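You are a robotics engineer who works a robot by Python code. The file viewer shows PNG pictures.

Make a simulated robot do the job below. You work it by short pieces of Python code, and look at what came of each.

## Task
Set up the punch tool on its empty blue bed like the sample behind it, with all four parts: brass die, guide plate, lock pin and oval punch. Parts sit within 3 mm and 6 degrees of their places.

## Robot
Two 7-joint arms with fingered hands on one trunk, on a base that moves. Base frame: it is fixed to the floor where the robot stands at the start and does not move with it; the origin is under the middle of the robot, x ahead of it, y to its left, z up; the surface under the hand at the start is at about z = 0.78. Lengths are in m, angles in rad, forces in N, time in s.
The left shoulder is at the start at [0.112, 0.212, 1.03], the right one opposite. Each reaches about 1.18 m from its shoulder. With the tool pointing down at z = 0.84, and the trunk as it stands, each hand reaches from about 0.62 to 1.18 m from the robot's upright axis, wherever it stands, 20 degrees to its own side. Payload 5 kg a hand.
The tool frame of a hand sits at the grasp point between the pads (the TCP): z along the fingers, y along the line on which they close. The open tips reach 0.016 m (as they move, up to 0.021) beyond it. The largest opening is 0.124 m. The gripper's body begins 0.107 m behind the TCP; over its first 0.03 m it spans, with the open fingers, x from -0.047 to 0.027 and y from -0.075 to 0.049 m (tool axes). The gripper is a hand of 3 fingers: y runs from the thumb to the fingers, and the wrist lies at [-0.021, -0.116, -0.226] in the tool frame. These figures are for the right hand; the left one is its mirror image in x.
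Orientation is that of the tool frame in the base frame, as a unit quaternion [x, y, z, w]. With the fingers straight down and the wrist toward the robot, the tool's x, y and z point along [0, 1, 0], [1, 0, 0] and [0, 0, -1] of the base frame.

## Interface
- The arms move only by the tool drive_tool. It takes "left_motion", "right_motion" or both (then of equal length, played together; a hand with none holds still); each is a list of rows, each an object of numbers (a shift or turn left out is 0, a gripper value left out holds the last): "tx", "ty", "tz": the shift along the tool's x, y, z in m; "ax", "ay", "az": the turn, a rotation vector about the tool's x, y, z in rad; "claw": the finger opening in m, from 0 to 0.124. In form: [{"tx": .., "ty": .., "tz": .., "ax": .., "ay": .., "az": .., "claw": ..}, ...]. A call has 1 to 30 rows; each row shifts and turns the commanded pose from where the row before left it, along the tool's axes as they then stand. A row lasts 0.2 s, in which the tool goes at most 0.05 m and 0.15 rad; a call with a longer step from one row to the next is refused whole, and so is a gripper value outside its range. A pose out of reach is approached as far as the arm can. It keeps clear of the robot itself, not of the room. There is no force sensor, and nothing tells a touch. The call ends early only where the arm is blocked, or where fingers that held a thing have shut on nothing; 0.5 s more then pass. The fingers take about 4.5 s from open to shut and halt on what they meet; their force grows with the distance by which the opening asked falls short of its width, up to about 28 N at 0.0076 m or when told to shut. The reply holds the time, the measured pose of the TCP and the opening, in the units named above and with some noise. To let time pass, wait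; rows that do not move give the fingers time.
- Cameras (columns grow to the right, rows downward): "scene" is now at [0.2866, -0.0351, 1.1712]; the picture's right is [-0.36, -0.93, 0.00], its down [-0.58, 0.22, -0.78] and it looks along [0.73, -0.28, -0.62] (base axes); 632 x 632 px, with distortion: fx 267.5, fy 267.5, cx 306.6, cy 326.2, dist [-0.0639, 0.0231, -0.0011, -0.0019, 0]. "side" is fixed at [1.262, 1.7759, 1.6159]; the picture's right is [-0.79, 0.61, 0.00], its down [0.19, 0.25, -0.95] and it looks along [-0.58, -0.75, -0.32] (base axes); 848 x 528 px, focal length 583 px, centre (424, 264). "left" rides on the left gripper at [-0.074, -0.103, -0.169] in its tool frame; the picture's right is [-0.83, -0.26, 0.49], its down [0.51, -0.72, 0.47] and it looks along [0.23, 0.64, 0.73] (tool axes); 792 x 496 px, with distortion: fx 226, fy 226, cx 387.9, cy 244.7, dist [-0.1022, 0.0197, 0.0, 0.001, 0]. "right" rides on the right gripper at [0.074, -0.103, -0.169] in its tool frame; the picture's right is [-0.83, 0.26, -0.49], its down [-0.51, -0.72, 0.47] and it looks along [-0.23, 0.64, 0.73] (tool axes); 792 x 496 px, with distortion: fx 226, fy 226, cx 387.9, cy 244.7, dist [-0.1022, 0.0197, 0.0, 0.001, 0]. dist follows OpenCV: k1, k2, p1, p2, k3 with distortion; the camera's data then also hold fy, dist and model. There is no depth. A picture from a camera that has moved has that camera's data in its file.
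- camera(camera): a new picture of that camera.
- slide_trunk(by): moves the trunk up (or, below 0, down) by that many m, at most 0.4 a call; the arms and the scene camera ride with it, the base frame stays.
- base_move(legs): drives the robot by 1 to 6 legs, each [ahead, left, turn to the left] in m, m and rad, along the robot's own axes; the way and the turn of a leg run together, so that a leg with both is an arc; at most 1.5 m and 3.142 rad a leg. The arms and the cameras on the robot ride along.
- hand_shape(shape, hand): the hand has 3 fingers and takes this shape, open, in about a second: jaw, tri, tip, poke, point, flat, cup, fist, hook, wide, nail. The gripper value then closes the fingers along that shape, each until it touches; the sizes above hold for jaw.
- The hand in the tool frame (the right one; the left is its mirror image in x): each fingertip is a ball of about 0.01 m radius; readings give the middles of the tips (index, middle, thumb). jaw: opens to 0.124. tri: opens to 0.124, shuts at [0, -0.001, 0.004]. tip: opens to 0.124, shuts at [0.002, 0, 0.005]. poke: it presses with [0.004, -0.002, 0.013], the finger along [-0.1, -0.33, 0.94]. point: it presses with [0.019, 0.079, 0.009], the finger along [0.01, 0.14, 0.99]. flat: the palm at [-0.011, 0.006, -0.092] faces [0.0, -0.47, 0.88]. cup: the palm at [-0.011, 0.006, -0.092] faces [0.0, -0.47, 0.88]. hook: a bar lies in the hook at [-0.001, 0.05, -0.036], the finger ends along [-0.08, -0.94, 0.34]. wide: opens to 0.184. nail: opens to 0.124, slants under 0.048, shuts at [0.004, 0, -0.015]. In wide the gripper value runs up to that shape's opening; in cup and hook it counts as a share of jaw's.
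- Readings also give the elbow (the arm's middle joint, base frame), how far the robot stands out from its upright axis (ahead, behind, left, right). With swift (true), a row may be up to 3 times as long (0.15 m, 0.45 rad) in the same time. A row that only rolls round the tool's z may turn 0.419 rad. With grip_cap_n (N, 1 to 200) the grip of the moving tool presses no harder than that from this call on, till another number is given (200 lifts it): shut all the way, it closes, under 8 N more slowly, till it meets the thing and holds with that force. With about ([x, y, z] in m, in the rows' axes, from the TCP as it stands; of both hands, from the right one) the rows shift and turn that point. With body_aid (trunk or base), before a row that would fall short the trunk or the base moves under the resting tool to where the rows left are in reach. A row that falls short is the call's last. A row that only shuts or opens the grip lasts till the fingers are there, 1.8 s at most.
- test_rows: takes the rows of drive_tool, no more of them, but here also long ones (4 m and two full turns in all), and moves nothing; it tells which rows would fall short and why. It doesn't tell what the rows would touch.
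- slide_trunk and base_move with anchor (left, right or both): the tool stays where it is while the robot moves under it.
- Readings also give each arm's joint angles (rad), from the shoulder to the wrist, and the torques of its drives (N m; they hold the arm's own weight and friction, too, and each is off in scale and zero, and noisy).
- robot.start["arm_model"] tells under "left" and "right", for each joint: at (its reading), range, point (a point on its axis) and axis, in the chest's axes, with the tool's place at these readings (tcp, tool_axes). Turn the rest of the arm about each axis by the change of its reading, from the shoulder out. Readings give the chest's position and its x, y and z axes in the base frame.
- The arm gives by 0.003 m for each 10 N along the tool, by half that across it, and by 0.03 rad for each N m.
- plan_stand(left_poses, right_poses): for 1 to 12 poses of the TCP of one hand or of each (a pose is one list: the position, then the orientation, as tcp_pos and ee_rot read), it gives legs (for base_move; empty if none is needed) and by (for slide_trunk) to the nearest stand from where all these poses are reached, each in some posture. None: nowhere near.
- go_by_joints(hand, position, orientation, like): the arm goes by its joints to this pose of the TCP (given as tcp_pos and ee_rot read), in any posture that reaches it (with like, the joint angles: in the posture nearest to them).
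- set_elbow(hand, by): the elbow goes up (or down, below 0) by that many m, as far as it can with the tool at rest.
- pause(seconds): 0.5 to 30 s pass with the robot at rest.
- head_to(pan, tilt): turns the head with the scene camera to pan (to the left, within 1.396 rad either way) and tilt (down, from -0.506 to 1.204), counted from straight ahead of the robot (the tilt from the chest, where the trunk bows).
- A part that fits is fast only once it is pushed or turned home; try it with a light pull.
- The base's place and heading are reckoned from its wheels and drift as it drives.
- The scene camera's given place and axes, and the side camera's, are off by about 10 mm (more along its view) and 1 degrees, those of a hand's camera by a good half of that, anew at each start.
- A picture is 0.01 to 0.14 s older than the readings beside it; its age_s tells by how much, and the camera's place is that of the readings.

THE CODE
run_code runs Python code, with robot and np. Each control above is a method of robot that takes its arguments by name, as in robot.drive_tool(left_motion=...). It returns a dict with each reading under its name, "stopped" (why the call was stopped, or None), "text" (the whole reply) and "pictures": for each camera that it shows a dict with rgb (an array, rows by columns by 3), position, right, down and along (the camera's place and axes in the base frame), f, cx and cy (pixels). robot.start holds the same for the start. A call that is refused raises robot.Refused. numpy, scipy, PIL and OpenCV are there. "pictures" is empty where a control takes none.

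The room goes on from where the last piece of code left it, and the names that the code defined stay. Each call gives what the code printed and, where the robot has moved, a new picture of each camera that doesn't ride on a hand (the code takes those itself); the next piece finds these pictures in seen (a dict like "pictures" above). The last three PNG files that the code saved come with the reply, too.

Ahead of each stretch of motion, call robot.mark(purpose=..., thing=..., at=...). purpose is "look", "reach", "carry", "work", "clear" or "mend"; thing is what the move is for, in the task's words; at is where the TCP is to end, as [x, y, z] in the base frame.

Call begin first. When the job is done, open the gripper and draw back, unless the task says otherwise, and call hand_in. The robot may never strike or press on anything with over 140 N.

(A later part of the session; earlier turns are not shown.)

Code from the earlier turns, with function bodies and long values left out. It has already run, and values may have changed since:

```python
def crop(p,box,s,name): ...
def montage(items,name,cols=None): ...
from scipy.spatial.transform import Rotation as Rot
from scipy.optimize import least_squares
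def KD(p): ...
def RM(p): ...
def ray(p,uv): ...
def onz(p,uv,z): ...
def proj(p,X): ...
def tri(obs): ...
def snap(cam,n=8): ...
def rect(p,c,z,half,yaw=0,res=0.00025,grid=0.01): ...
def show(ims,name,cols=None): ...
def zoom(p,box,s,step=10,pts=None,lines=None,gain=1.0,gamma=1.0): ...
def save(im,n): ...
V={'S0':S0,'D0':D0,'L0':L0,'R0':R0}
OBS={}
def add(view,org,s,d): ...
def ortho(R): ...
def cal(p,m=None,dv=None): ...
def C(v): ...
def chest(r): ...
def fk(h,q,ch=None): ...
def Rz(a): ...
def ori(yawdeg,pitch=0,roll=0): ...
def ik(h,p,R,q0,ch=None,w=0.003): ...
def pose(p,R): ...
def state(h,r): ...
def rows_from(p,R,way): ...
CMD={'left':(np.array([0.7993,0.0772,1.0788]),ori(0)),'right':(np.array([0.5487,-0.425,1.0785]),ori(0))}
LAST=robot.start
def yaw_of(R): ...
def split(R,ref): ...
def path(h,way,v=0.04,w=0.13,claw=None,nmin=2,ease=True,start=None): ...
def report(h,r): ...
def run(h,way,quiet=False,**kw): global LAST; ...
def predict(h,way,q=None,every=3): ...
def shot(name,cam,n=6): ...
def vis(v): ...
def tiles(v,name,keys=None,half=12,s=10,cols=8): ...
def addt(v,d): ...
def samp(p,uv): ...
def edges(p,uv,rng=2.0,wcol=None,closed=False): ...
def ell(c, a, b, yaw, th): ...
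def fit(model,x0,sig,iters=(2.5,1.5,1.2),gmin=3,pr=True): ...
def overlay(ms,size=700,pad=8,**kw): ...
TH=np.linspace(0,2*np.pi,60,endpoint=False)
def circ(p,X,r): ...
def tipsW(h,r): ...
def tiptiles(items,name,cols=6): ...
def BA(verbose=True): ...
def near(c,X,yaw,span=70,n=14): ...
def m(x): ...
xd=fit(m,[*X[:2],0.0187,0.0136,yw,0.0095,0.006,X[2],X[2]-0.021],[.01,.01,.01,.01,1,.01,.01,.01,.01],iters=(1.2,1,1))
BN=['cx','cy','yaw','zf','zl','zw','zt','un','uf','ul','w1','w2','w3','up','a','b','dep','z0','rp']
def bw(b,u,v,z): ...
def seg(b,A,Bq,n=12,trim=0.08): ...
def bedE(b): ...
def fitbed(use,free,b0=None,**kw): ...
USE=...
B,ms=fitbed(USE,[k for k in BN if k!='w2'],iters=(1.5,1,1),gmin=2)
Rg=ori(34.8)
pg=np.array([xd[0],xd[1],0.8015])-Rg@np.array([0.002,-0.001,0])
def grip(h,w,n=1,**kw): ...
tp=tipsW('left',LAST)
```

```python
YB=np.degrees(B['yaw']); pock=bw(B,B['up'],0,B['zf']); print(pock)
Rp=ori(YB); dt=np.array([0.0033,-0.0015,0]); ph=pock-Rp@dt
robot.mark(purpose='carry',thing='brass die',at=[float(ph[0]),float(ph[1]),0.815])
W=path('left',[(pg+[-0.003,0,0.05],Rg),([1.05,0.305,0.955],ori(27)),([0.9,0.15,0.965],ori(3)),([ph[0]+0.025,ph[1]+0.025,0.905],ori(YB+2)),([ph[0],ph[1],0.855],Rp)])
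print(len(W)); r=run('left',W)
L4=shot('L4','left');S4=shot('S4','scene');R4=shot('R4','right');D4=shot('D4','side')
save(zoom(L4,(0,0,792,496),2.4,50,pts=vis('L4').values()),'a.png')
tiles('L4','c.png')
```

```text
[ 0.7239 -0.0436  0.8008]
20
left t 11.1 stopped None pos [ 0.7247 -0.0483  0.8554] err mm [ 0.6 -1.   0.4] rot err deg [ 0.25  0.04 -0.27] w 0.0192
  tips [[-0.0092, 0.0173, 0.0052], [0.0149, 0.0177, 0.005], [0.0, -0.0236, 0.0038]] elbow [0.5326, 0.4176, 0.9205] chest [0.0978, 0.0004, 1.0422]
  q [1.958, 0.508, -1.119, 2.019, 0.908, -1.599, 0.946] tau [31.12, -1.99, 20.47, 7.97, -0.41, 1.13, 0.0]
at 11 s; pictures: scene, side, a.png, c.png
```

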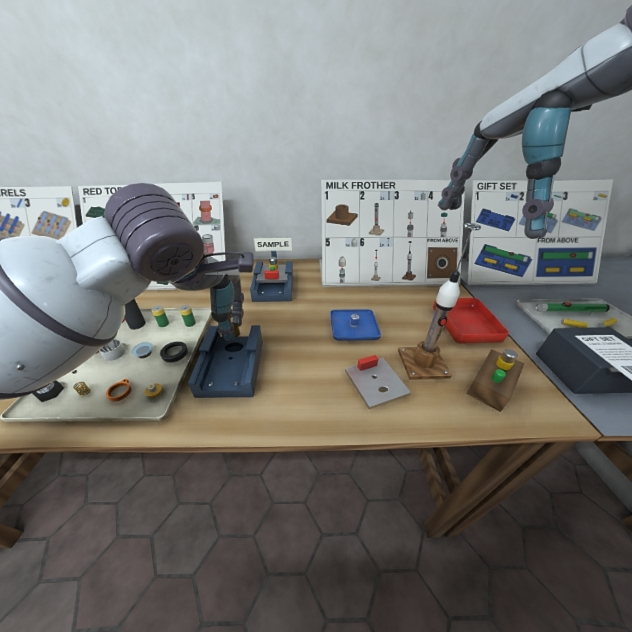

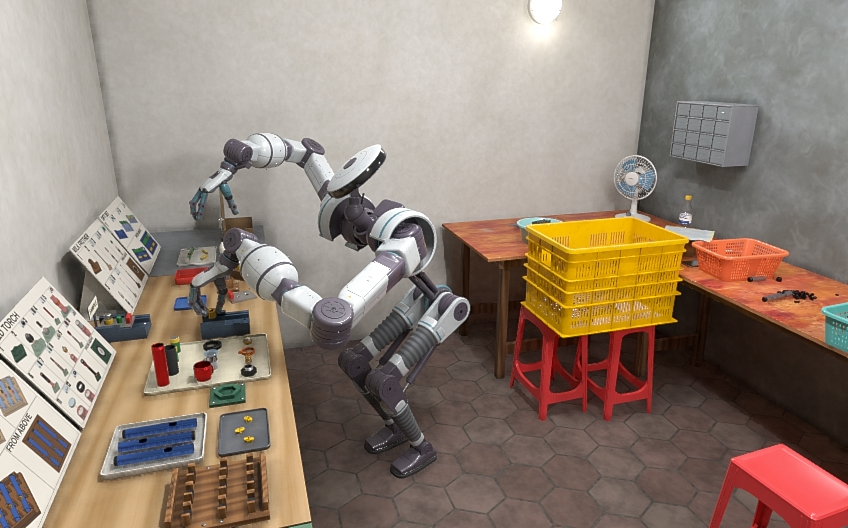

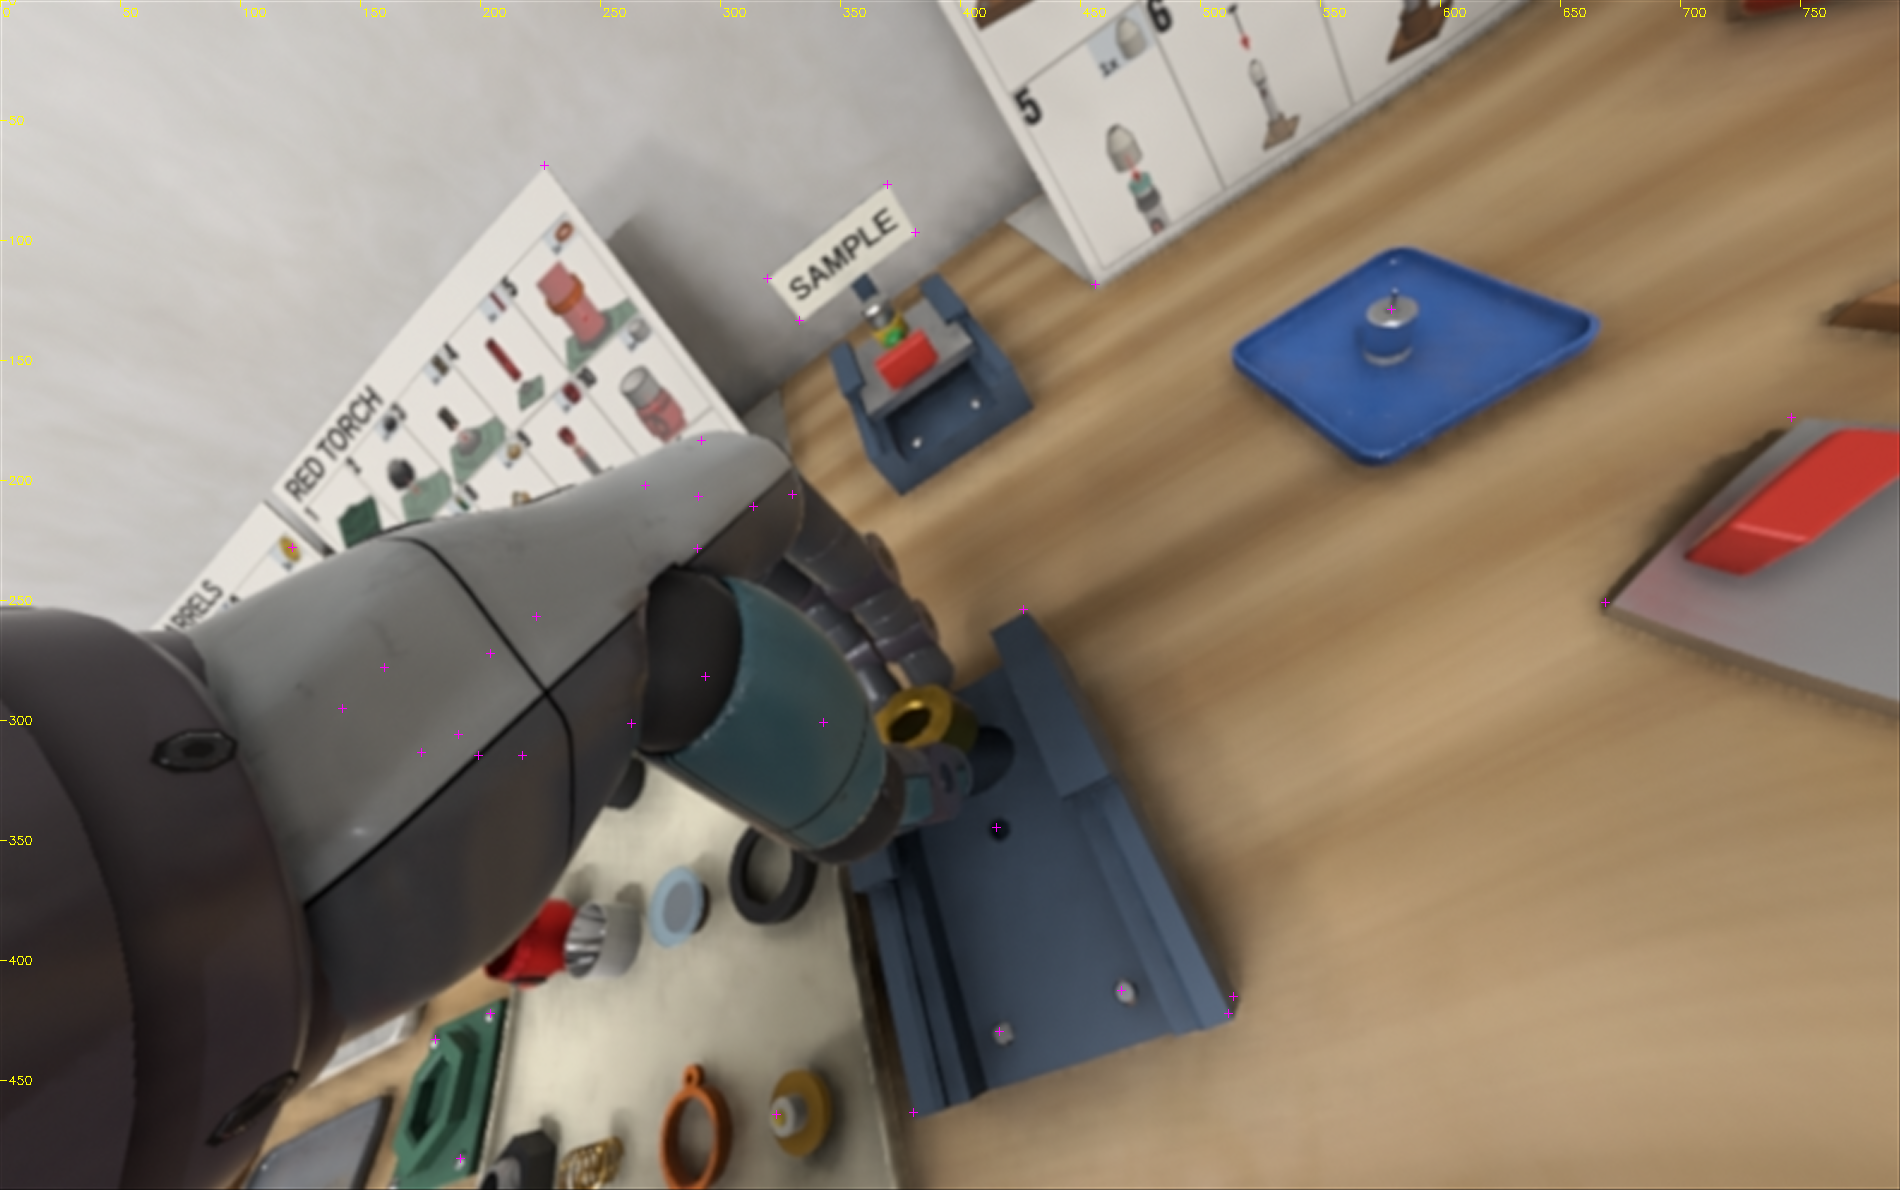

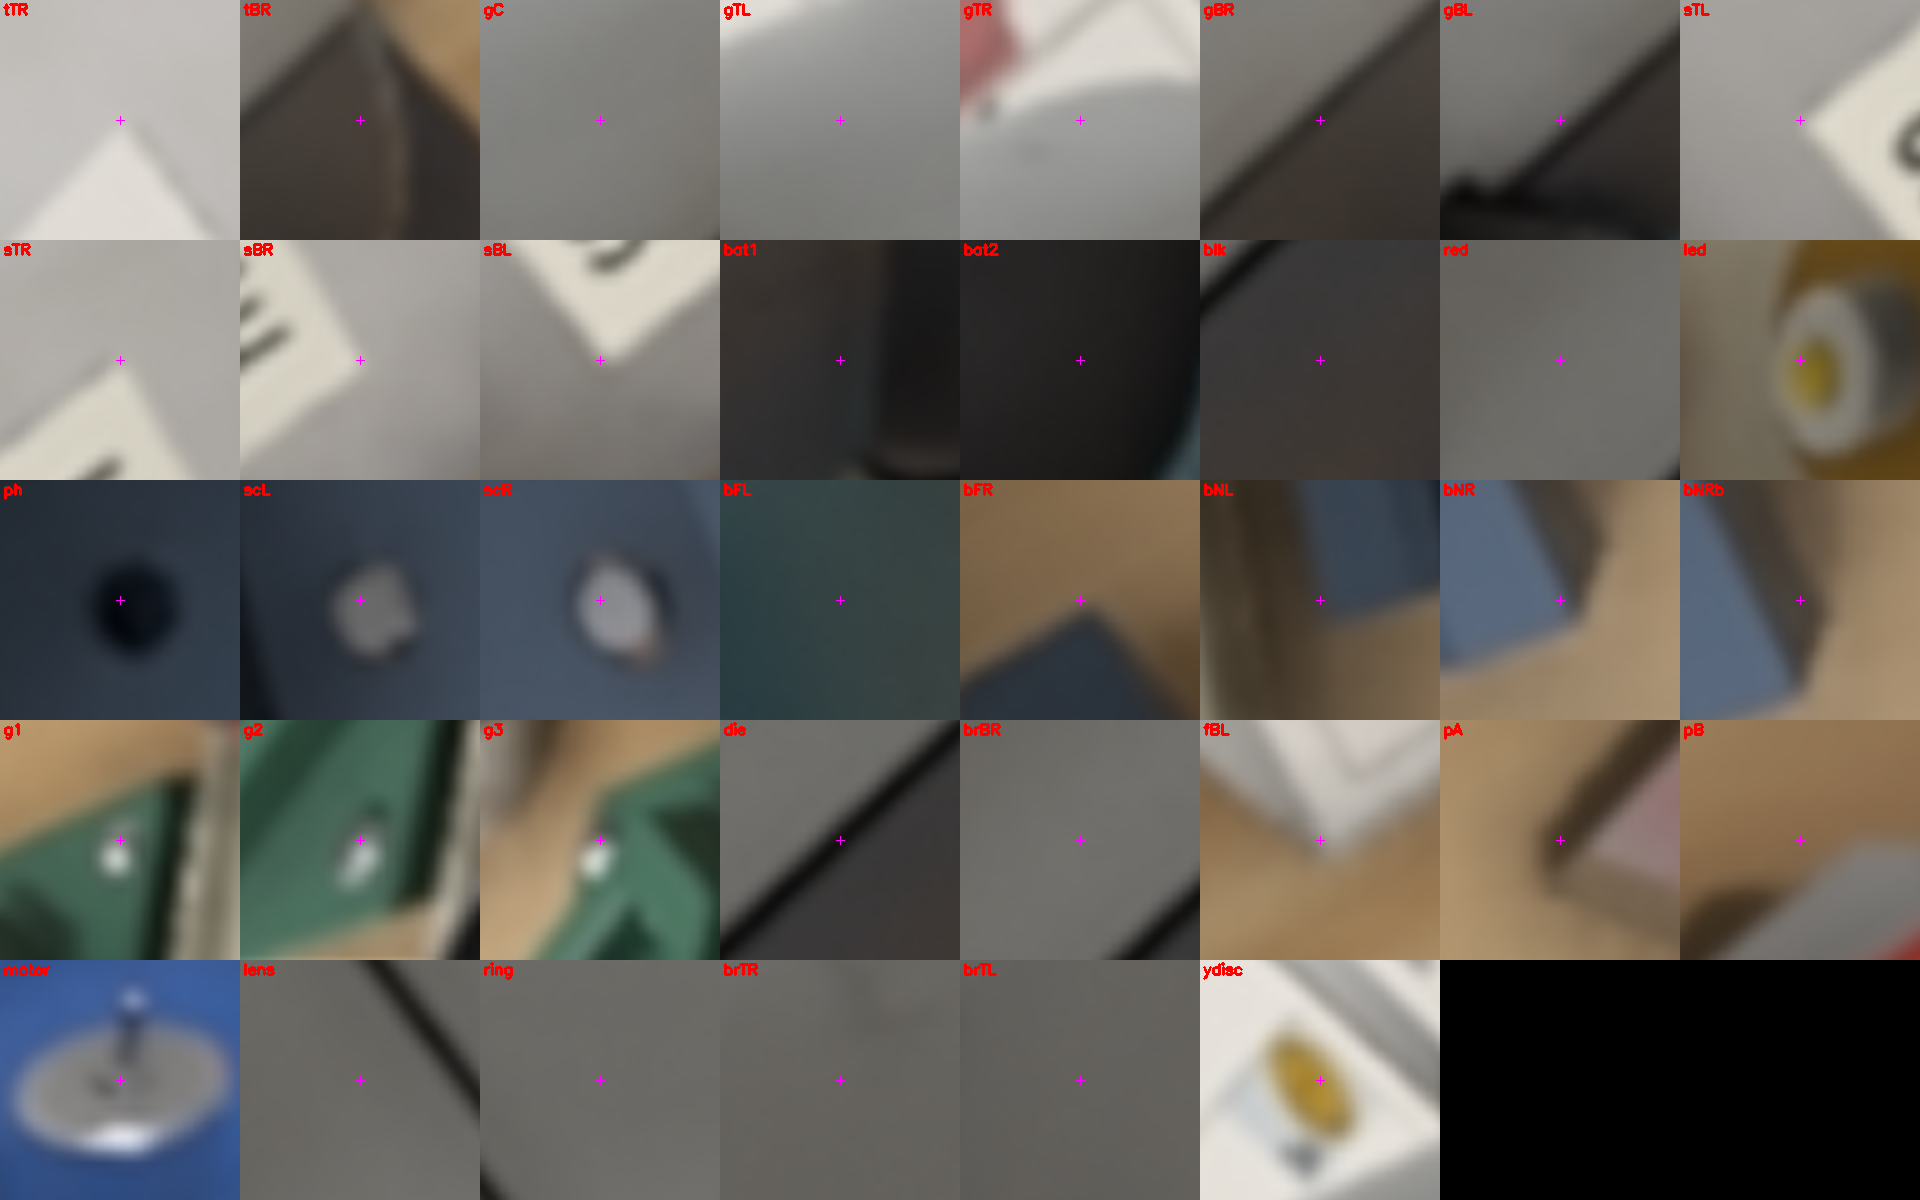

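```python
addt('L4',dict(tTR=(122,122),sTL=(1802,127),sTR=(122,362),sBR=(364,369),sBL=(607,369),led=(1814,374),ph=(134,609),scL=(373,611),scR=(616,608),bFR=(1087,604),bNL=(1324,633),bNR=(1581,626),bNRb=(1829,617),g1=(118,848),g2=(361,850),fBL=(1335,853),pA=(1586,849),motor=(123,1086),ydisc=(1311,1087)))
c=C('L2'); m=lambda x:[(c,ell([x[0],x[1],0.802],0.0095,0.0059,xd[4],TH))]
x=fit(m,[xd[0]-.001,xd[1]],[.01,.01]); OBS['die']['L2']=proj(c,[x[0],x[1],0.802])[0]
c=C('L1'); x=fit(m,[xd[0],xd[1]],[.01,.01]); OBS['die']['L1']=proj(c,[x[0],x[1],0.802])[0]
BA(['die','ph','bNRb','pA','pin'])
USE['L4']='topOR topIR topFR topNR walOL walOR floN pin walNL walNR ledNL ledNR ledIL floL'
B,ms=fitbed(USE,[k for k in BN if k!='w2'],iters=(1.5,1,1),gmin=2)
print({k:round(float(v),4) for k,v in B.items()},np.degrees(B['yaw']))
c=C('L4'); show(overlay([(c,e) for e in bedE(B).values()],1200,gamma=0.7),'a.png')
p,R=state('left',LAST); Xt=p+R@np.array([0.0033,-0.0015,-0.001]); yw=np.radians(yaw_of(R))
show(overlay([(c,l) for c in map(C,('L4','S4','R4','D4')) for l in [ell(Xt,.0187,.0135,yw,TH),ell(Xt-[0,0,.022],.0187,.0135,yw,TH)]],700,pad=12,gamma=0.7),'b.png',2)
```

```text
fit [1.1042 0.3363] 
 sd [0.0001 0.0001] rms px 0.19
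fit [1.1061 0.3364] 
 sd [0.0001 0.0001] rms px 0.15
scene [ 0.0029 -0.006  -0.0145  0.0019  0.0067  0.0167] [0.0008 0.0011 0.0008 0.0021 0.0013 0.0013]
side [-0.0012  0.0075  0.0072  0.0013  0.0092  0.0018] [0.003  0.0027 0.0025 0.0011 0.0014 0.0022]
left [-0.0003 -0.0061  0.0065 -0.002   0.003   0.0006] [0.0005 0.0006 0.0007 0.0016 0.0013 0.0014]
right [0.0014 0.0006 0.0075 0.005  0.0038 0.0063] [0.0009 0.0008 0.0009 0.0018 0.0019 0.0015]
S0 rms 0.24 [ 0.   0.   0.  -0.3  0.2 -0.2] []
D0 rms 0.3 [-0.  0. -0.  0. -0.  0.] [('blk', array([-1.2, -0.2])), ('bFL', array([-0.2,  1.2]))]
L0 rms 0.19 [ 0.3  0.  -0.1 -0.5  1.1 -0. ] []
R0 rms 0.21 [0.  0.  0.  0.1 0.1 0.1] []
L1 rms 0.12 [-0.2  0.3  0.  -1.2 -0.8  0.2] []
L2 rms 0.28 [ 0.1 -0.3  0.1  0.7  0.2 -0. ] []
L4 rms 0.24 [-0.2 -0.   0.1  0.8 -0.4 -0.1] []
ph [ 0.693  -0.0319  0.8008] [0.0007 0.0006 0.001 ]
bNRb [ 0.5963 -0.0538  0.7822] [0.0006 0.0006 0.0011]
die [1.105  0.3364 0.8026] [0.0007 0.0007 0.001 ]
pA [ 0.5888 -0.2385  0.7889] [0.0007 0.0007 0.0009]
pin [ 0.4351 -0.4597  0.8378] [0.0009 0.0011 0.0013]
fit [ 0.6931 -0.0318 -0.3674  0.8009  0.8153  0.8218  0.8317 -0.0825  0.0675 -0.0077  0.0361  0.055   0.0321  0.0197  0.0147  0.0089  0.7813  0.0043] 
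 sd [0.0001 0.0001 0.0006 0.0001 0.0002 0.0001 0.0001 0.0001 0.0002 0.0002 0.0001 0.     0.0002 0.0002 0.0001 0.0003 0.0002 0.0001] rms px 0.23
{'cx': 0.6931, 'cy': -0.0318, 'yaw': -0.3674, 'zf': 0.8009, 'zl': 0.8153, 'zw': 0.8218, 'zt': 0.8317, 'un': -0.0825, 'uf': 0.0675, 'ul': -0.0077, 'w1': 0.0361, 'w2': 0.0445, 'w3': 0.055, 'up': 0.0321, 'a': 0.0197, 'b': 0.0147, 'dep': 0.0089, 'z0': 0.7813, 'rp': 0.0043} -21.05253178264538
at 11 s; pictures: a.png, b.png
```

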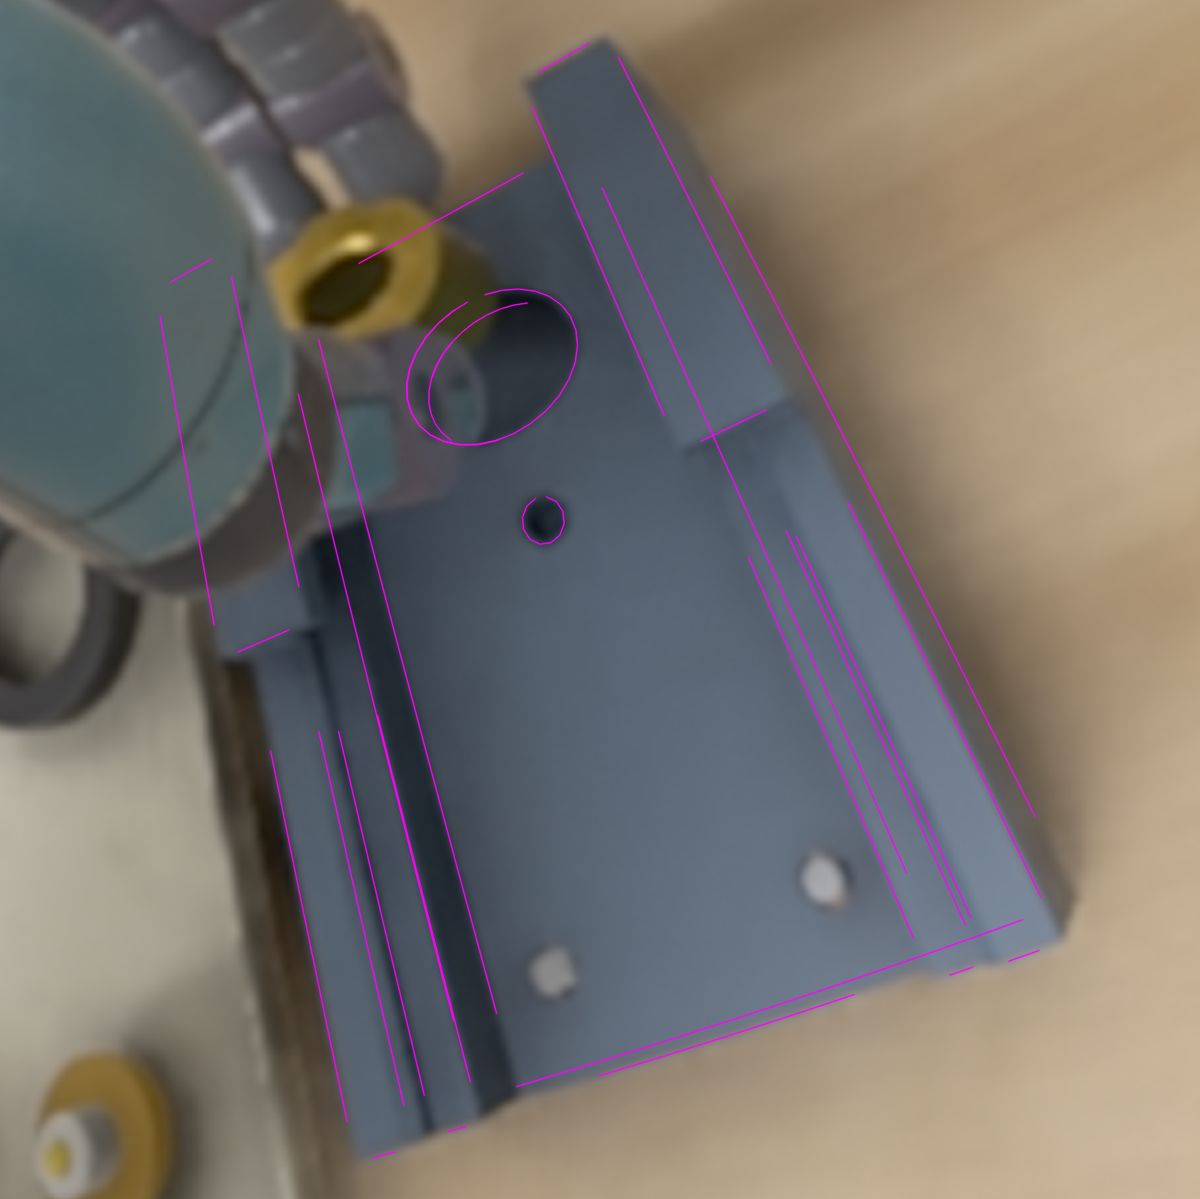

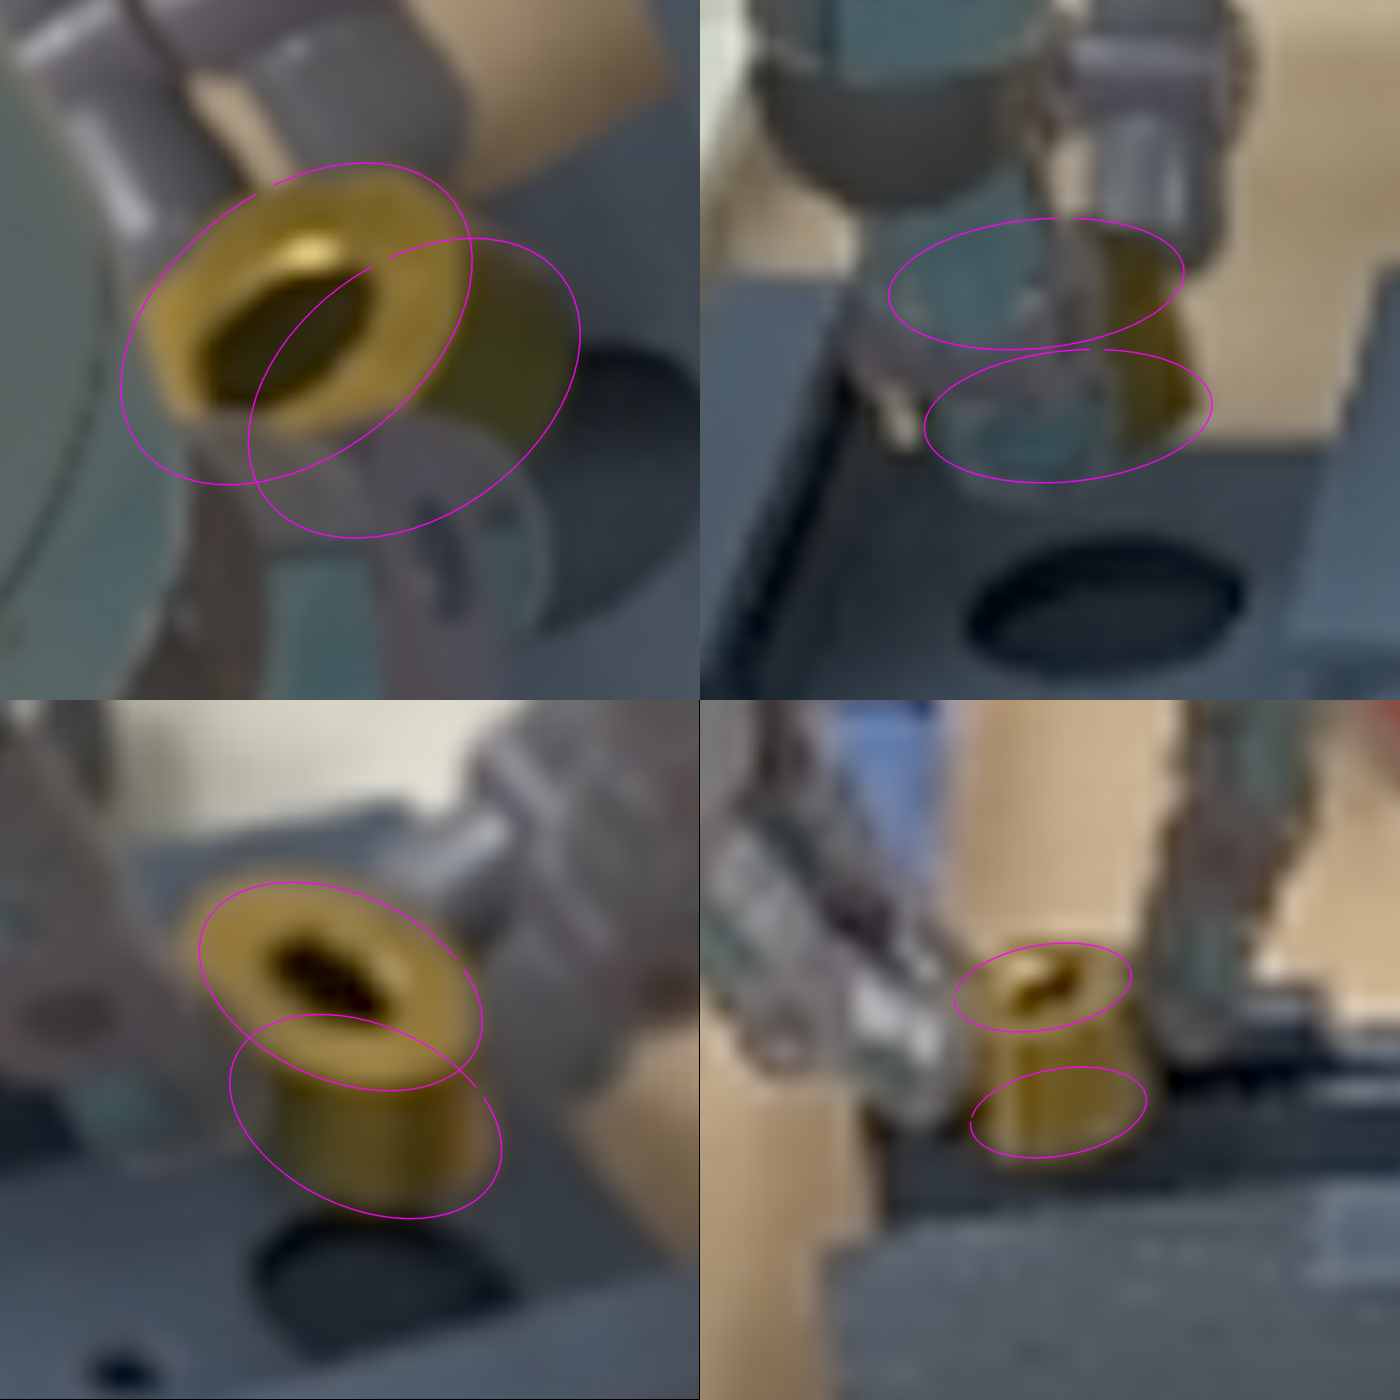

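```python
def reg(v,keys,sig=(0.0006,0.0015),**kw):
    E=bedE(B); x=np.zeros(6); sg=np.array([sig[0]]*3+[sig[1]]*3); ks=keys.split()
    for rng in (2,1.2,1):
        c=cal(V[v],None,x); ED=[edges(c,proj(c,E[k]),rng) for k in ks]
        def f(x):
            c=cal(V[v],None,x); return np.r_[np.concatenate([((proj(c,E[k])-e[0])*e[1]).sum(1)*(e[2]>2)/0.4 for k,e in zip(ks,ED)]),x/sg]
        s=least_squares(f,x,loss='soft_l1',x_scale=sg); x=s.x
    V[v]['dv']=x; print(v,'dv',(x*1e3).round(2),'rms',(0.4*np.sqrt(np.mean(s.fun**2))).round(2))
reg('L4',USE['L4']);reg('S4','topOR topFR topNL topNR walOL walOR ledIL floN botN botR pock pockF pin walNL walNR ledNL ledNR');reg('R4','topOR topFR walOR ledIL botR pin floN')
cL,cS,cR,cD=map(C,('L4','S4','R4','D4'))
def body(x,R0): # x: pos, small rotvec (world)
    Rm=Rot.from_rotvec(x[3:6]).as_matrix()@R0
    return lambda Q: x[:3]+np.asarray(Q)@Rm.T
def arc(a,b,z,t0,t1,n=14,c=(0,0)):
    t=np.radians(np.linspace(t0,t1,n)); return np.c_[c[0]+b*np.cos(t),c[1]+a*np.sin(t),np.full(n,z)]
def mdie(x):
    T=body(x,Rz(yw))
    return [(cL,T(arc(.0187,.0135,0,-150,30,30)),(1,1,-1)),(cL,T(arc(.0095,.0059,-0.0015,-40,110,12))),(cL,T(arc(.0105,.0069,0,150,290,12))),(cL,T(arc(.019,.014,-.021,-100,-45,8))),
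            (cR,T(arc(.0187,.0135,0,0,350,30)),(1,0.5,-1)),(cS,T(arc(.019,.014,-.021,-150,-95,6))),(cS,T(np.c_[np.full(6,-.002),np.full(6,-.0189),np.linspace(-.003,-.018,6)])),(cD,T(arc(.019,.014,-.0215,50,150,8)),(1,.5,-1))]
x=fit(mdie,np.r_[Xt,0,0,0],[.003]*3+[.03,.03,.1],iters=(2,1.2,1),gmin=2)
show(overlay(mdie(x),600,gamma=0.7),'a.png',2)
T=body(x,Rz(yw)); bot=T([0,0,-.022]); pock=bw(B,B['up'],0,B['zf'])
print('in tool',R.T@(x[:3]-p),'rot deg',np.degrees(x[3:]),'yaw',np.degrees(yw+x[5]),'bottom',bot,'pocket',pock)
```

```text
L4 dv [-0.33 -0.01  0.08  0.58 -0.61 -0.14] rms 0.21
S4 dv [ 0.19  0.24  0.26 -0.31 -0.05 -0.48] rms 0.23
R4 dv [-0.18 -0.13  0.79  0.26  0.72  0.53] rms 0.23
fit [ 0.7249 -0.0436  0.8563  0.018   0.0253  0.0136] 
 sd [0.0002 0.0001 0.0002 0.0072 0.0112 0.0194] rms px 0.38
in tool [ 0.0044 -0.0016 -0.0008] rot deg [1.0337 1.4517 0.779 ] yaw -20.569585788966975 bottom [ 0.7243 -0.0432  0.8343] pocket [ 0.7231 -0.0434  0.8009]
at 11 s; pictures: a.png
```

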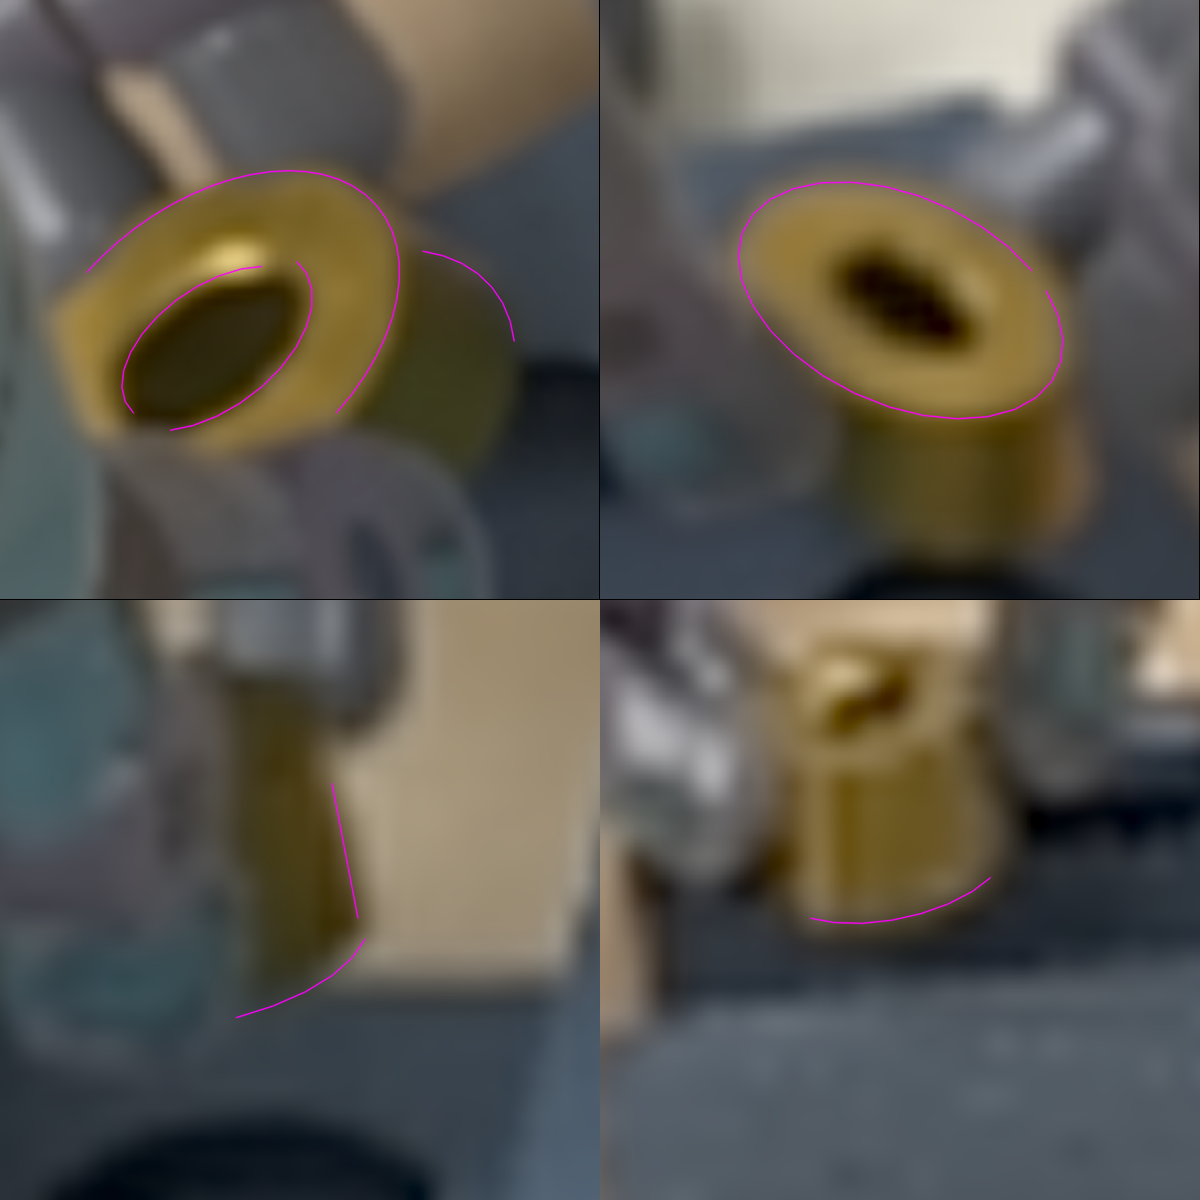

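```python
p0,R0c=CMD['left']; tgt=p0+[-0.0013,-0.0001,-0.031]
dieT=R.T@(x[:3]-p); dieR=R.T@Rot.from_rotvec(x[3:6]*0.6).as_matrix()@Rz(yw)
r=run('left',path('left',[(p0+[-0.0013,-0.0001,-0.015],R0c),(tgt,R0c)],v=0.015))
shot('L5','left');shot('S5','scene');shot('R5','right')
reg('L5','topOR topIR topFR topNR walOL walOR floN ledIL');reg('S5','topOR topFR topNR walOL walOR ledIL floN botN botR walNL walNR ledNL ledNR');reg('R5','topOR topFR walOR botR floN')
p,R=state('left',LAST); T=body(np.r_[p+R@dieT,0,0,0],R@dieR); print(T([0,0,-.022]),pock)
ms=[(c,l) for c in map(C,('L5','S5','R5')) for l in [T(arc(.0187,.0135,0,0,360,40)),T(arc(.019,.014,-.022,0,360,40)),bedE(B)['pock']]]
show(overlay(ms,600,gamma=0.6)+overlay([(m[0],m[1][[k]]) for m in ms for k in range(len(m[1]))],600,gamma=0.6),'a.png',3)
```

```text
left t 12.4 stopped None pos [ 0.7234 -0.0487  0.8234] err mm [ 0.6 -1.3 -0.6] rot err deg [ 0.19  0.13 -0.27] w 0.018
  tips [[-0.0072, 0.0174, 0.005], [0.0162, 0.0179, 0.0053], [0.0, -0.0236, 0.0038]] elbow [0.524, 0.419, 0.8998] chest [0.0978, 0.0004, 1.0421]
  q [1.913, 0.515, -1.138, 2.025, 0.862, -1.569, 0.946] tau [31.61, -2.24, 20.61, 9.52, -0.51, 1.33, -0.05]
L5 dv [-0.7  -0.24 -1.04 -0.09  0.01 -0.33] rms 0.15
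S5 dv [ 0.15  0.21  0.29 -0.3   0.03 -0.75] rms 0.21
R5 dv [-0.1  -0.13  0.59  0.2   0.86  0.52] rms 0.16
[ 0.7232 -0.0438  0.8023] [ 0.7231 -0.0434  0.8009]
at 12 s; pictures: scene, side, a.png
```

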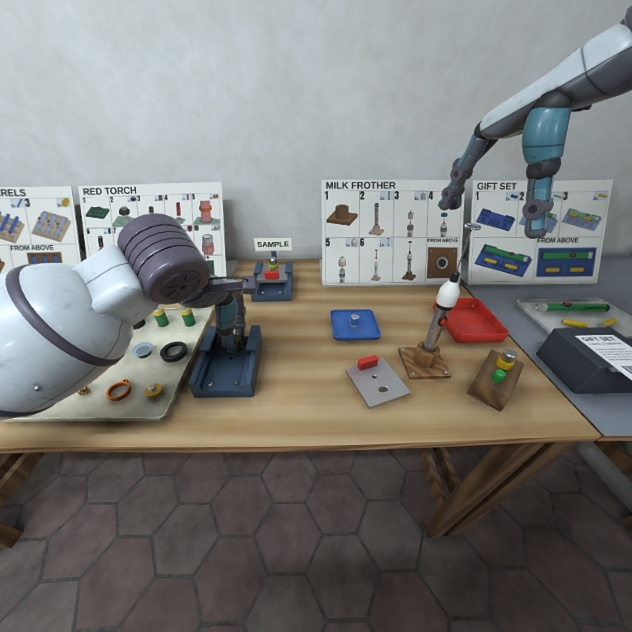

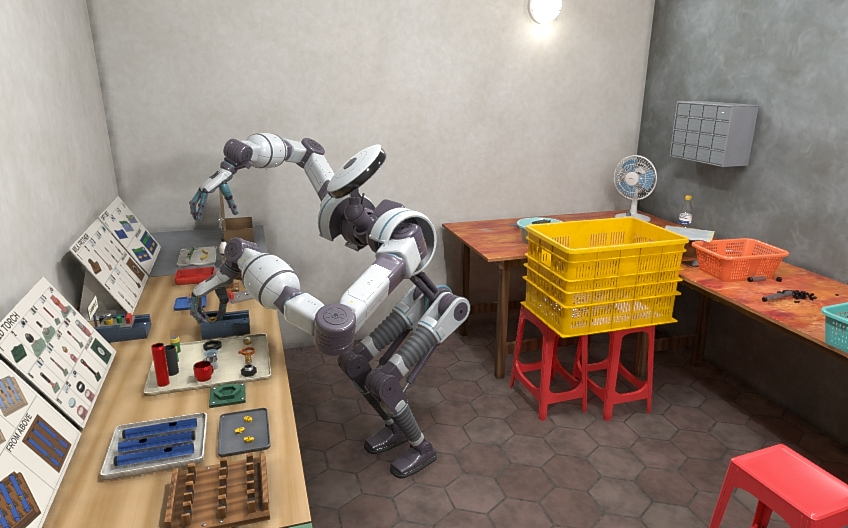

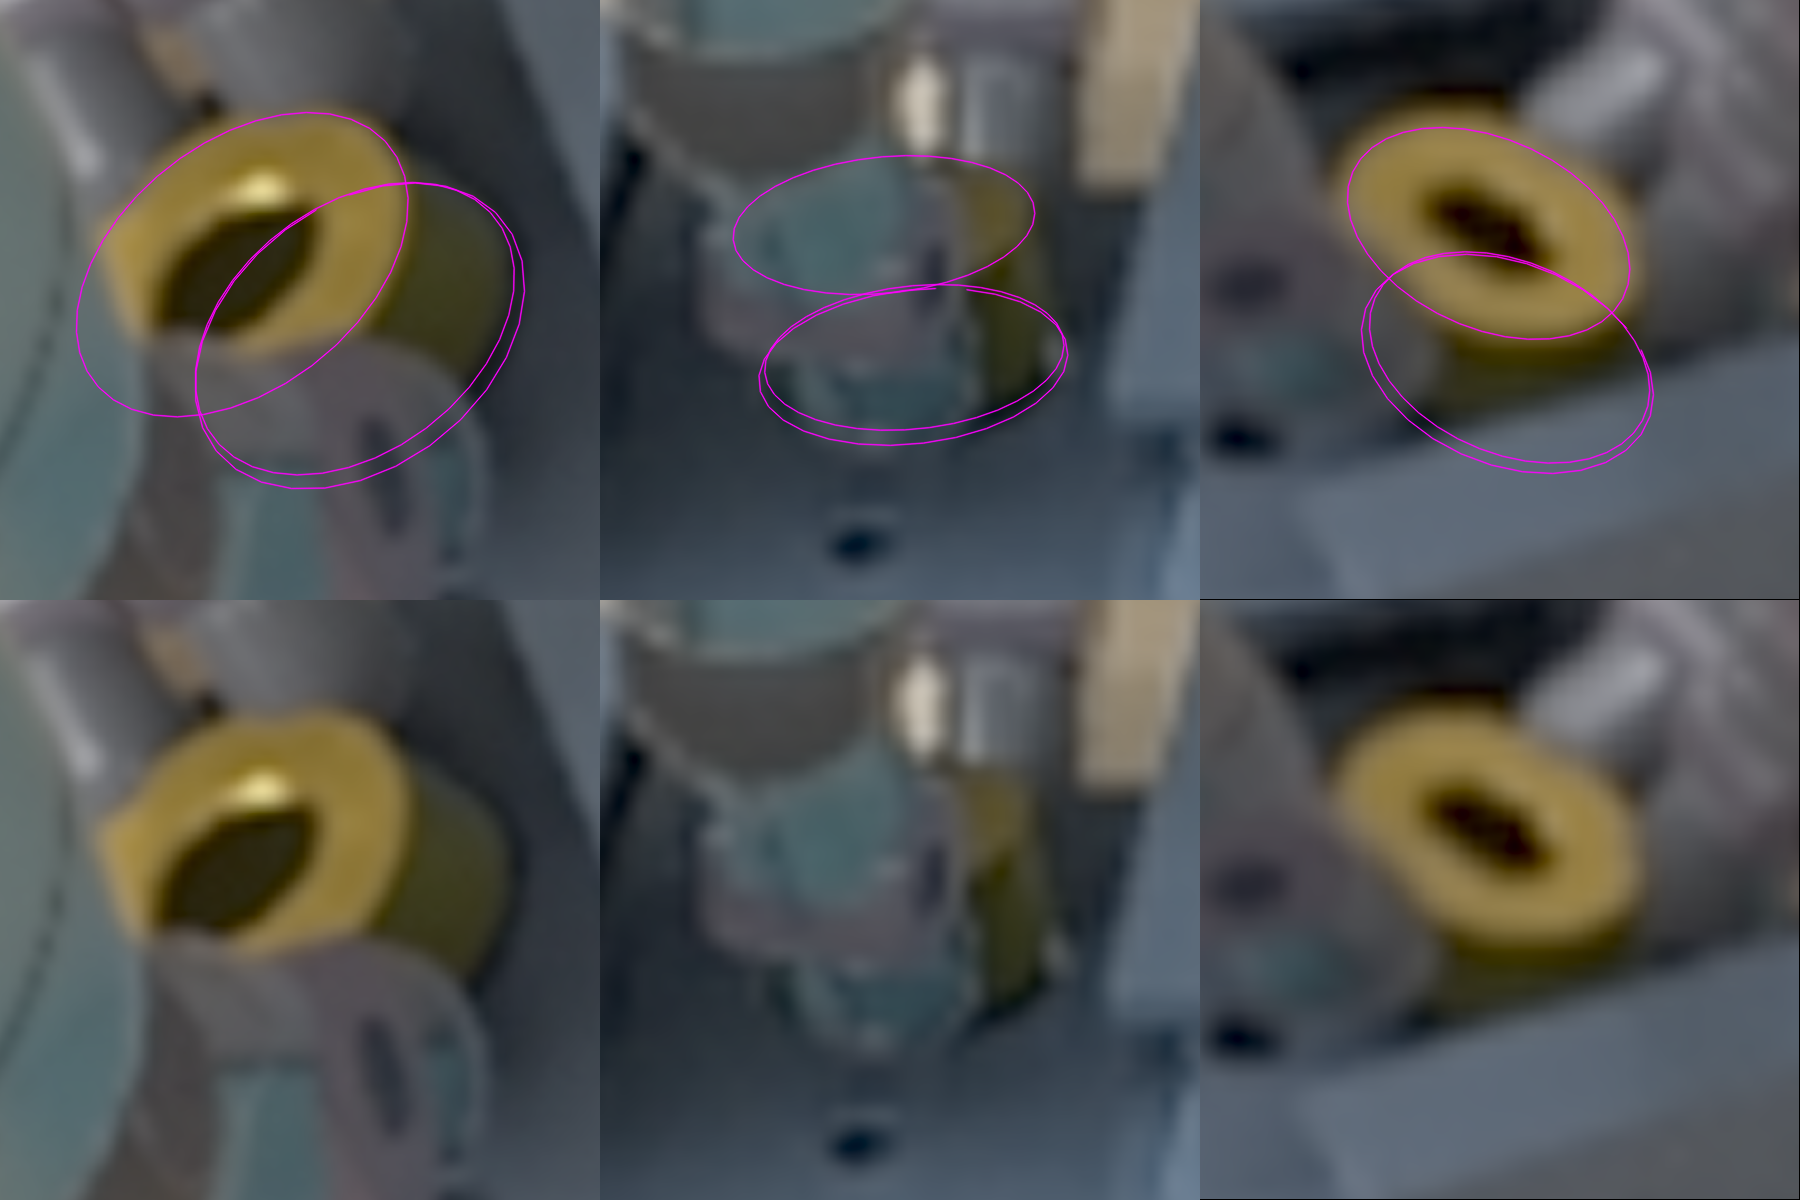

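```python
p0,R0c=CMD['left']
r=run('left',path('left',[(p0+[0,0,-0.009],R0c)],v=0.005))
shot('L6','left');shot('S6','scene');shot('R6','right')
reg('L6','topOR topIR topFR topNR walOL walOR floN ledIL');reg('S6','topOR topFR topNR walOL walOR ledIL floN botN botR walNL walNR ledNL ledNR');reg('R6','topOR topFR walOR botR floN')
T=body(np.r_[pock+[0,0,0.014],0,0,0],Rz(B['yaw']))
ms=[(c,l) for c in map(C,('L6','S6','R6')) for l in [T(arc(.0187,.0135,0,0,360,40)),bedE(B)['pock']]]
def both(ms,name,size=600,**kw):
    a=overlay(ms,size,**kw); show(a+overlay([(m[0],m[1][[k]]) for m in ms for k in range(len(m[1]))],size,**kw),name,len(a))
both(ms,'a.png',gamma=0.6)
```

```text
left t 13.5 stopped None pos [ 0.7229 -0.0477  0.8151] err mm [ 0.1 -0.3  0.1] rot err deg [ 0.12  0.22 -0.27] w 0.018
  tips [[-0.0072, 0.0174, 0.005], [0.0162, 0.0179, 0.0053], [0.0, -0.0236, 0.0038]] elbow [0.523, 0.4225, 0.8945] chest [0.0975, 0.0004, 1.0422]
  q [1.902, 0.517, -1.143, 2.026, 0.85, -1.562, 0.948] tau [28.9, -2.24, 17.74, 8.5, 0.1, 0.68, -0.04]
L6 dv [-0.29 -0.28 -0.55 -0.16 -0.61  0.44] rms 0.23
S6 dv [ 0.08  0.26  0.61 -0.39 -0.07 -0.63] rms 0.23
R6 dv [-0.15 -0.17  0.78  0.39  0.96  0.57] rms 0.19
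at 14 s; pictures: scene, side, a.png
```

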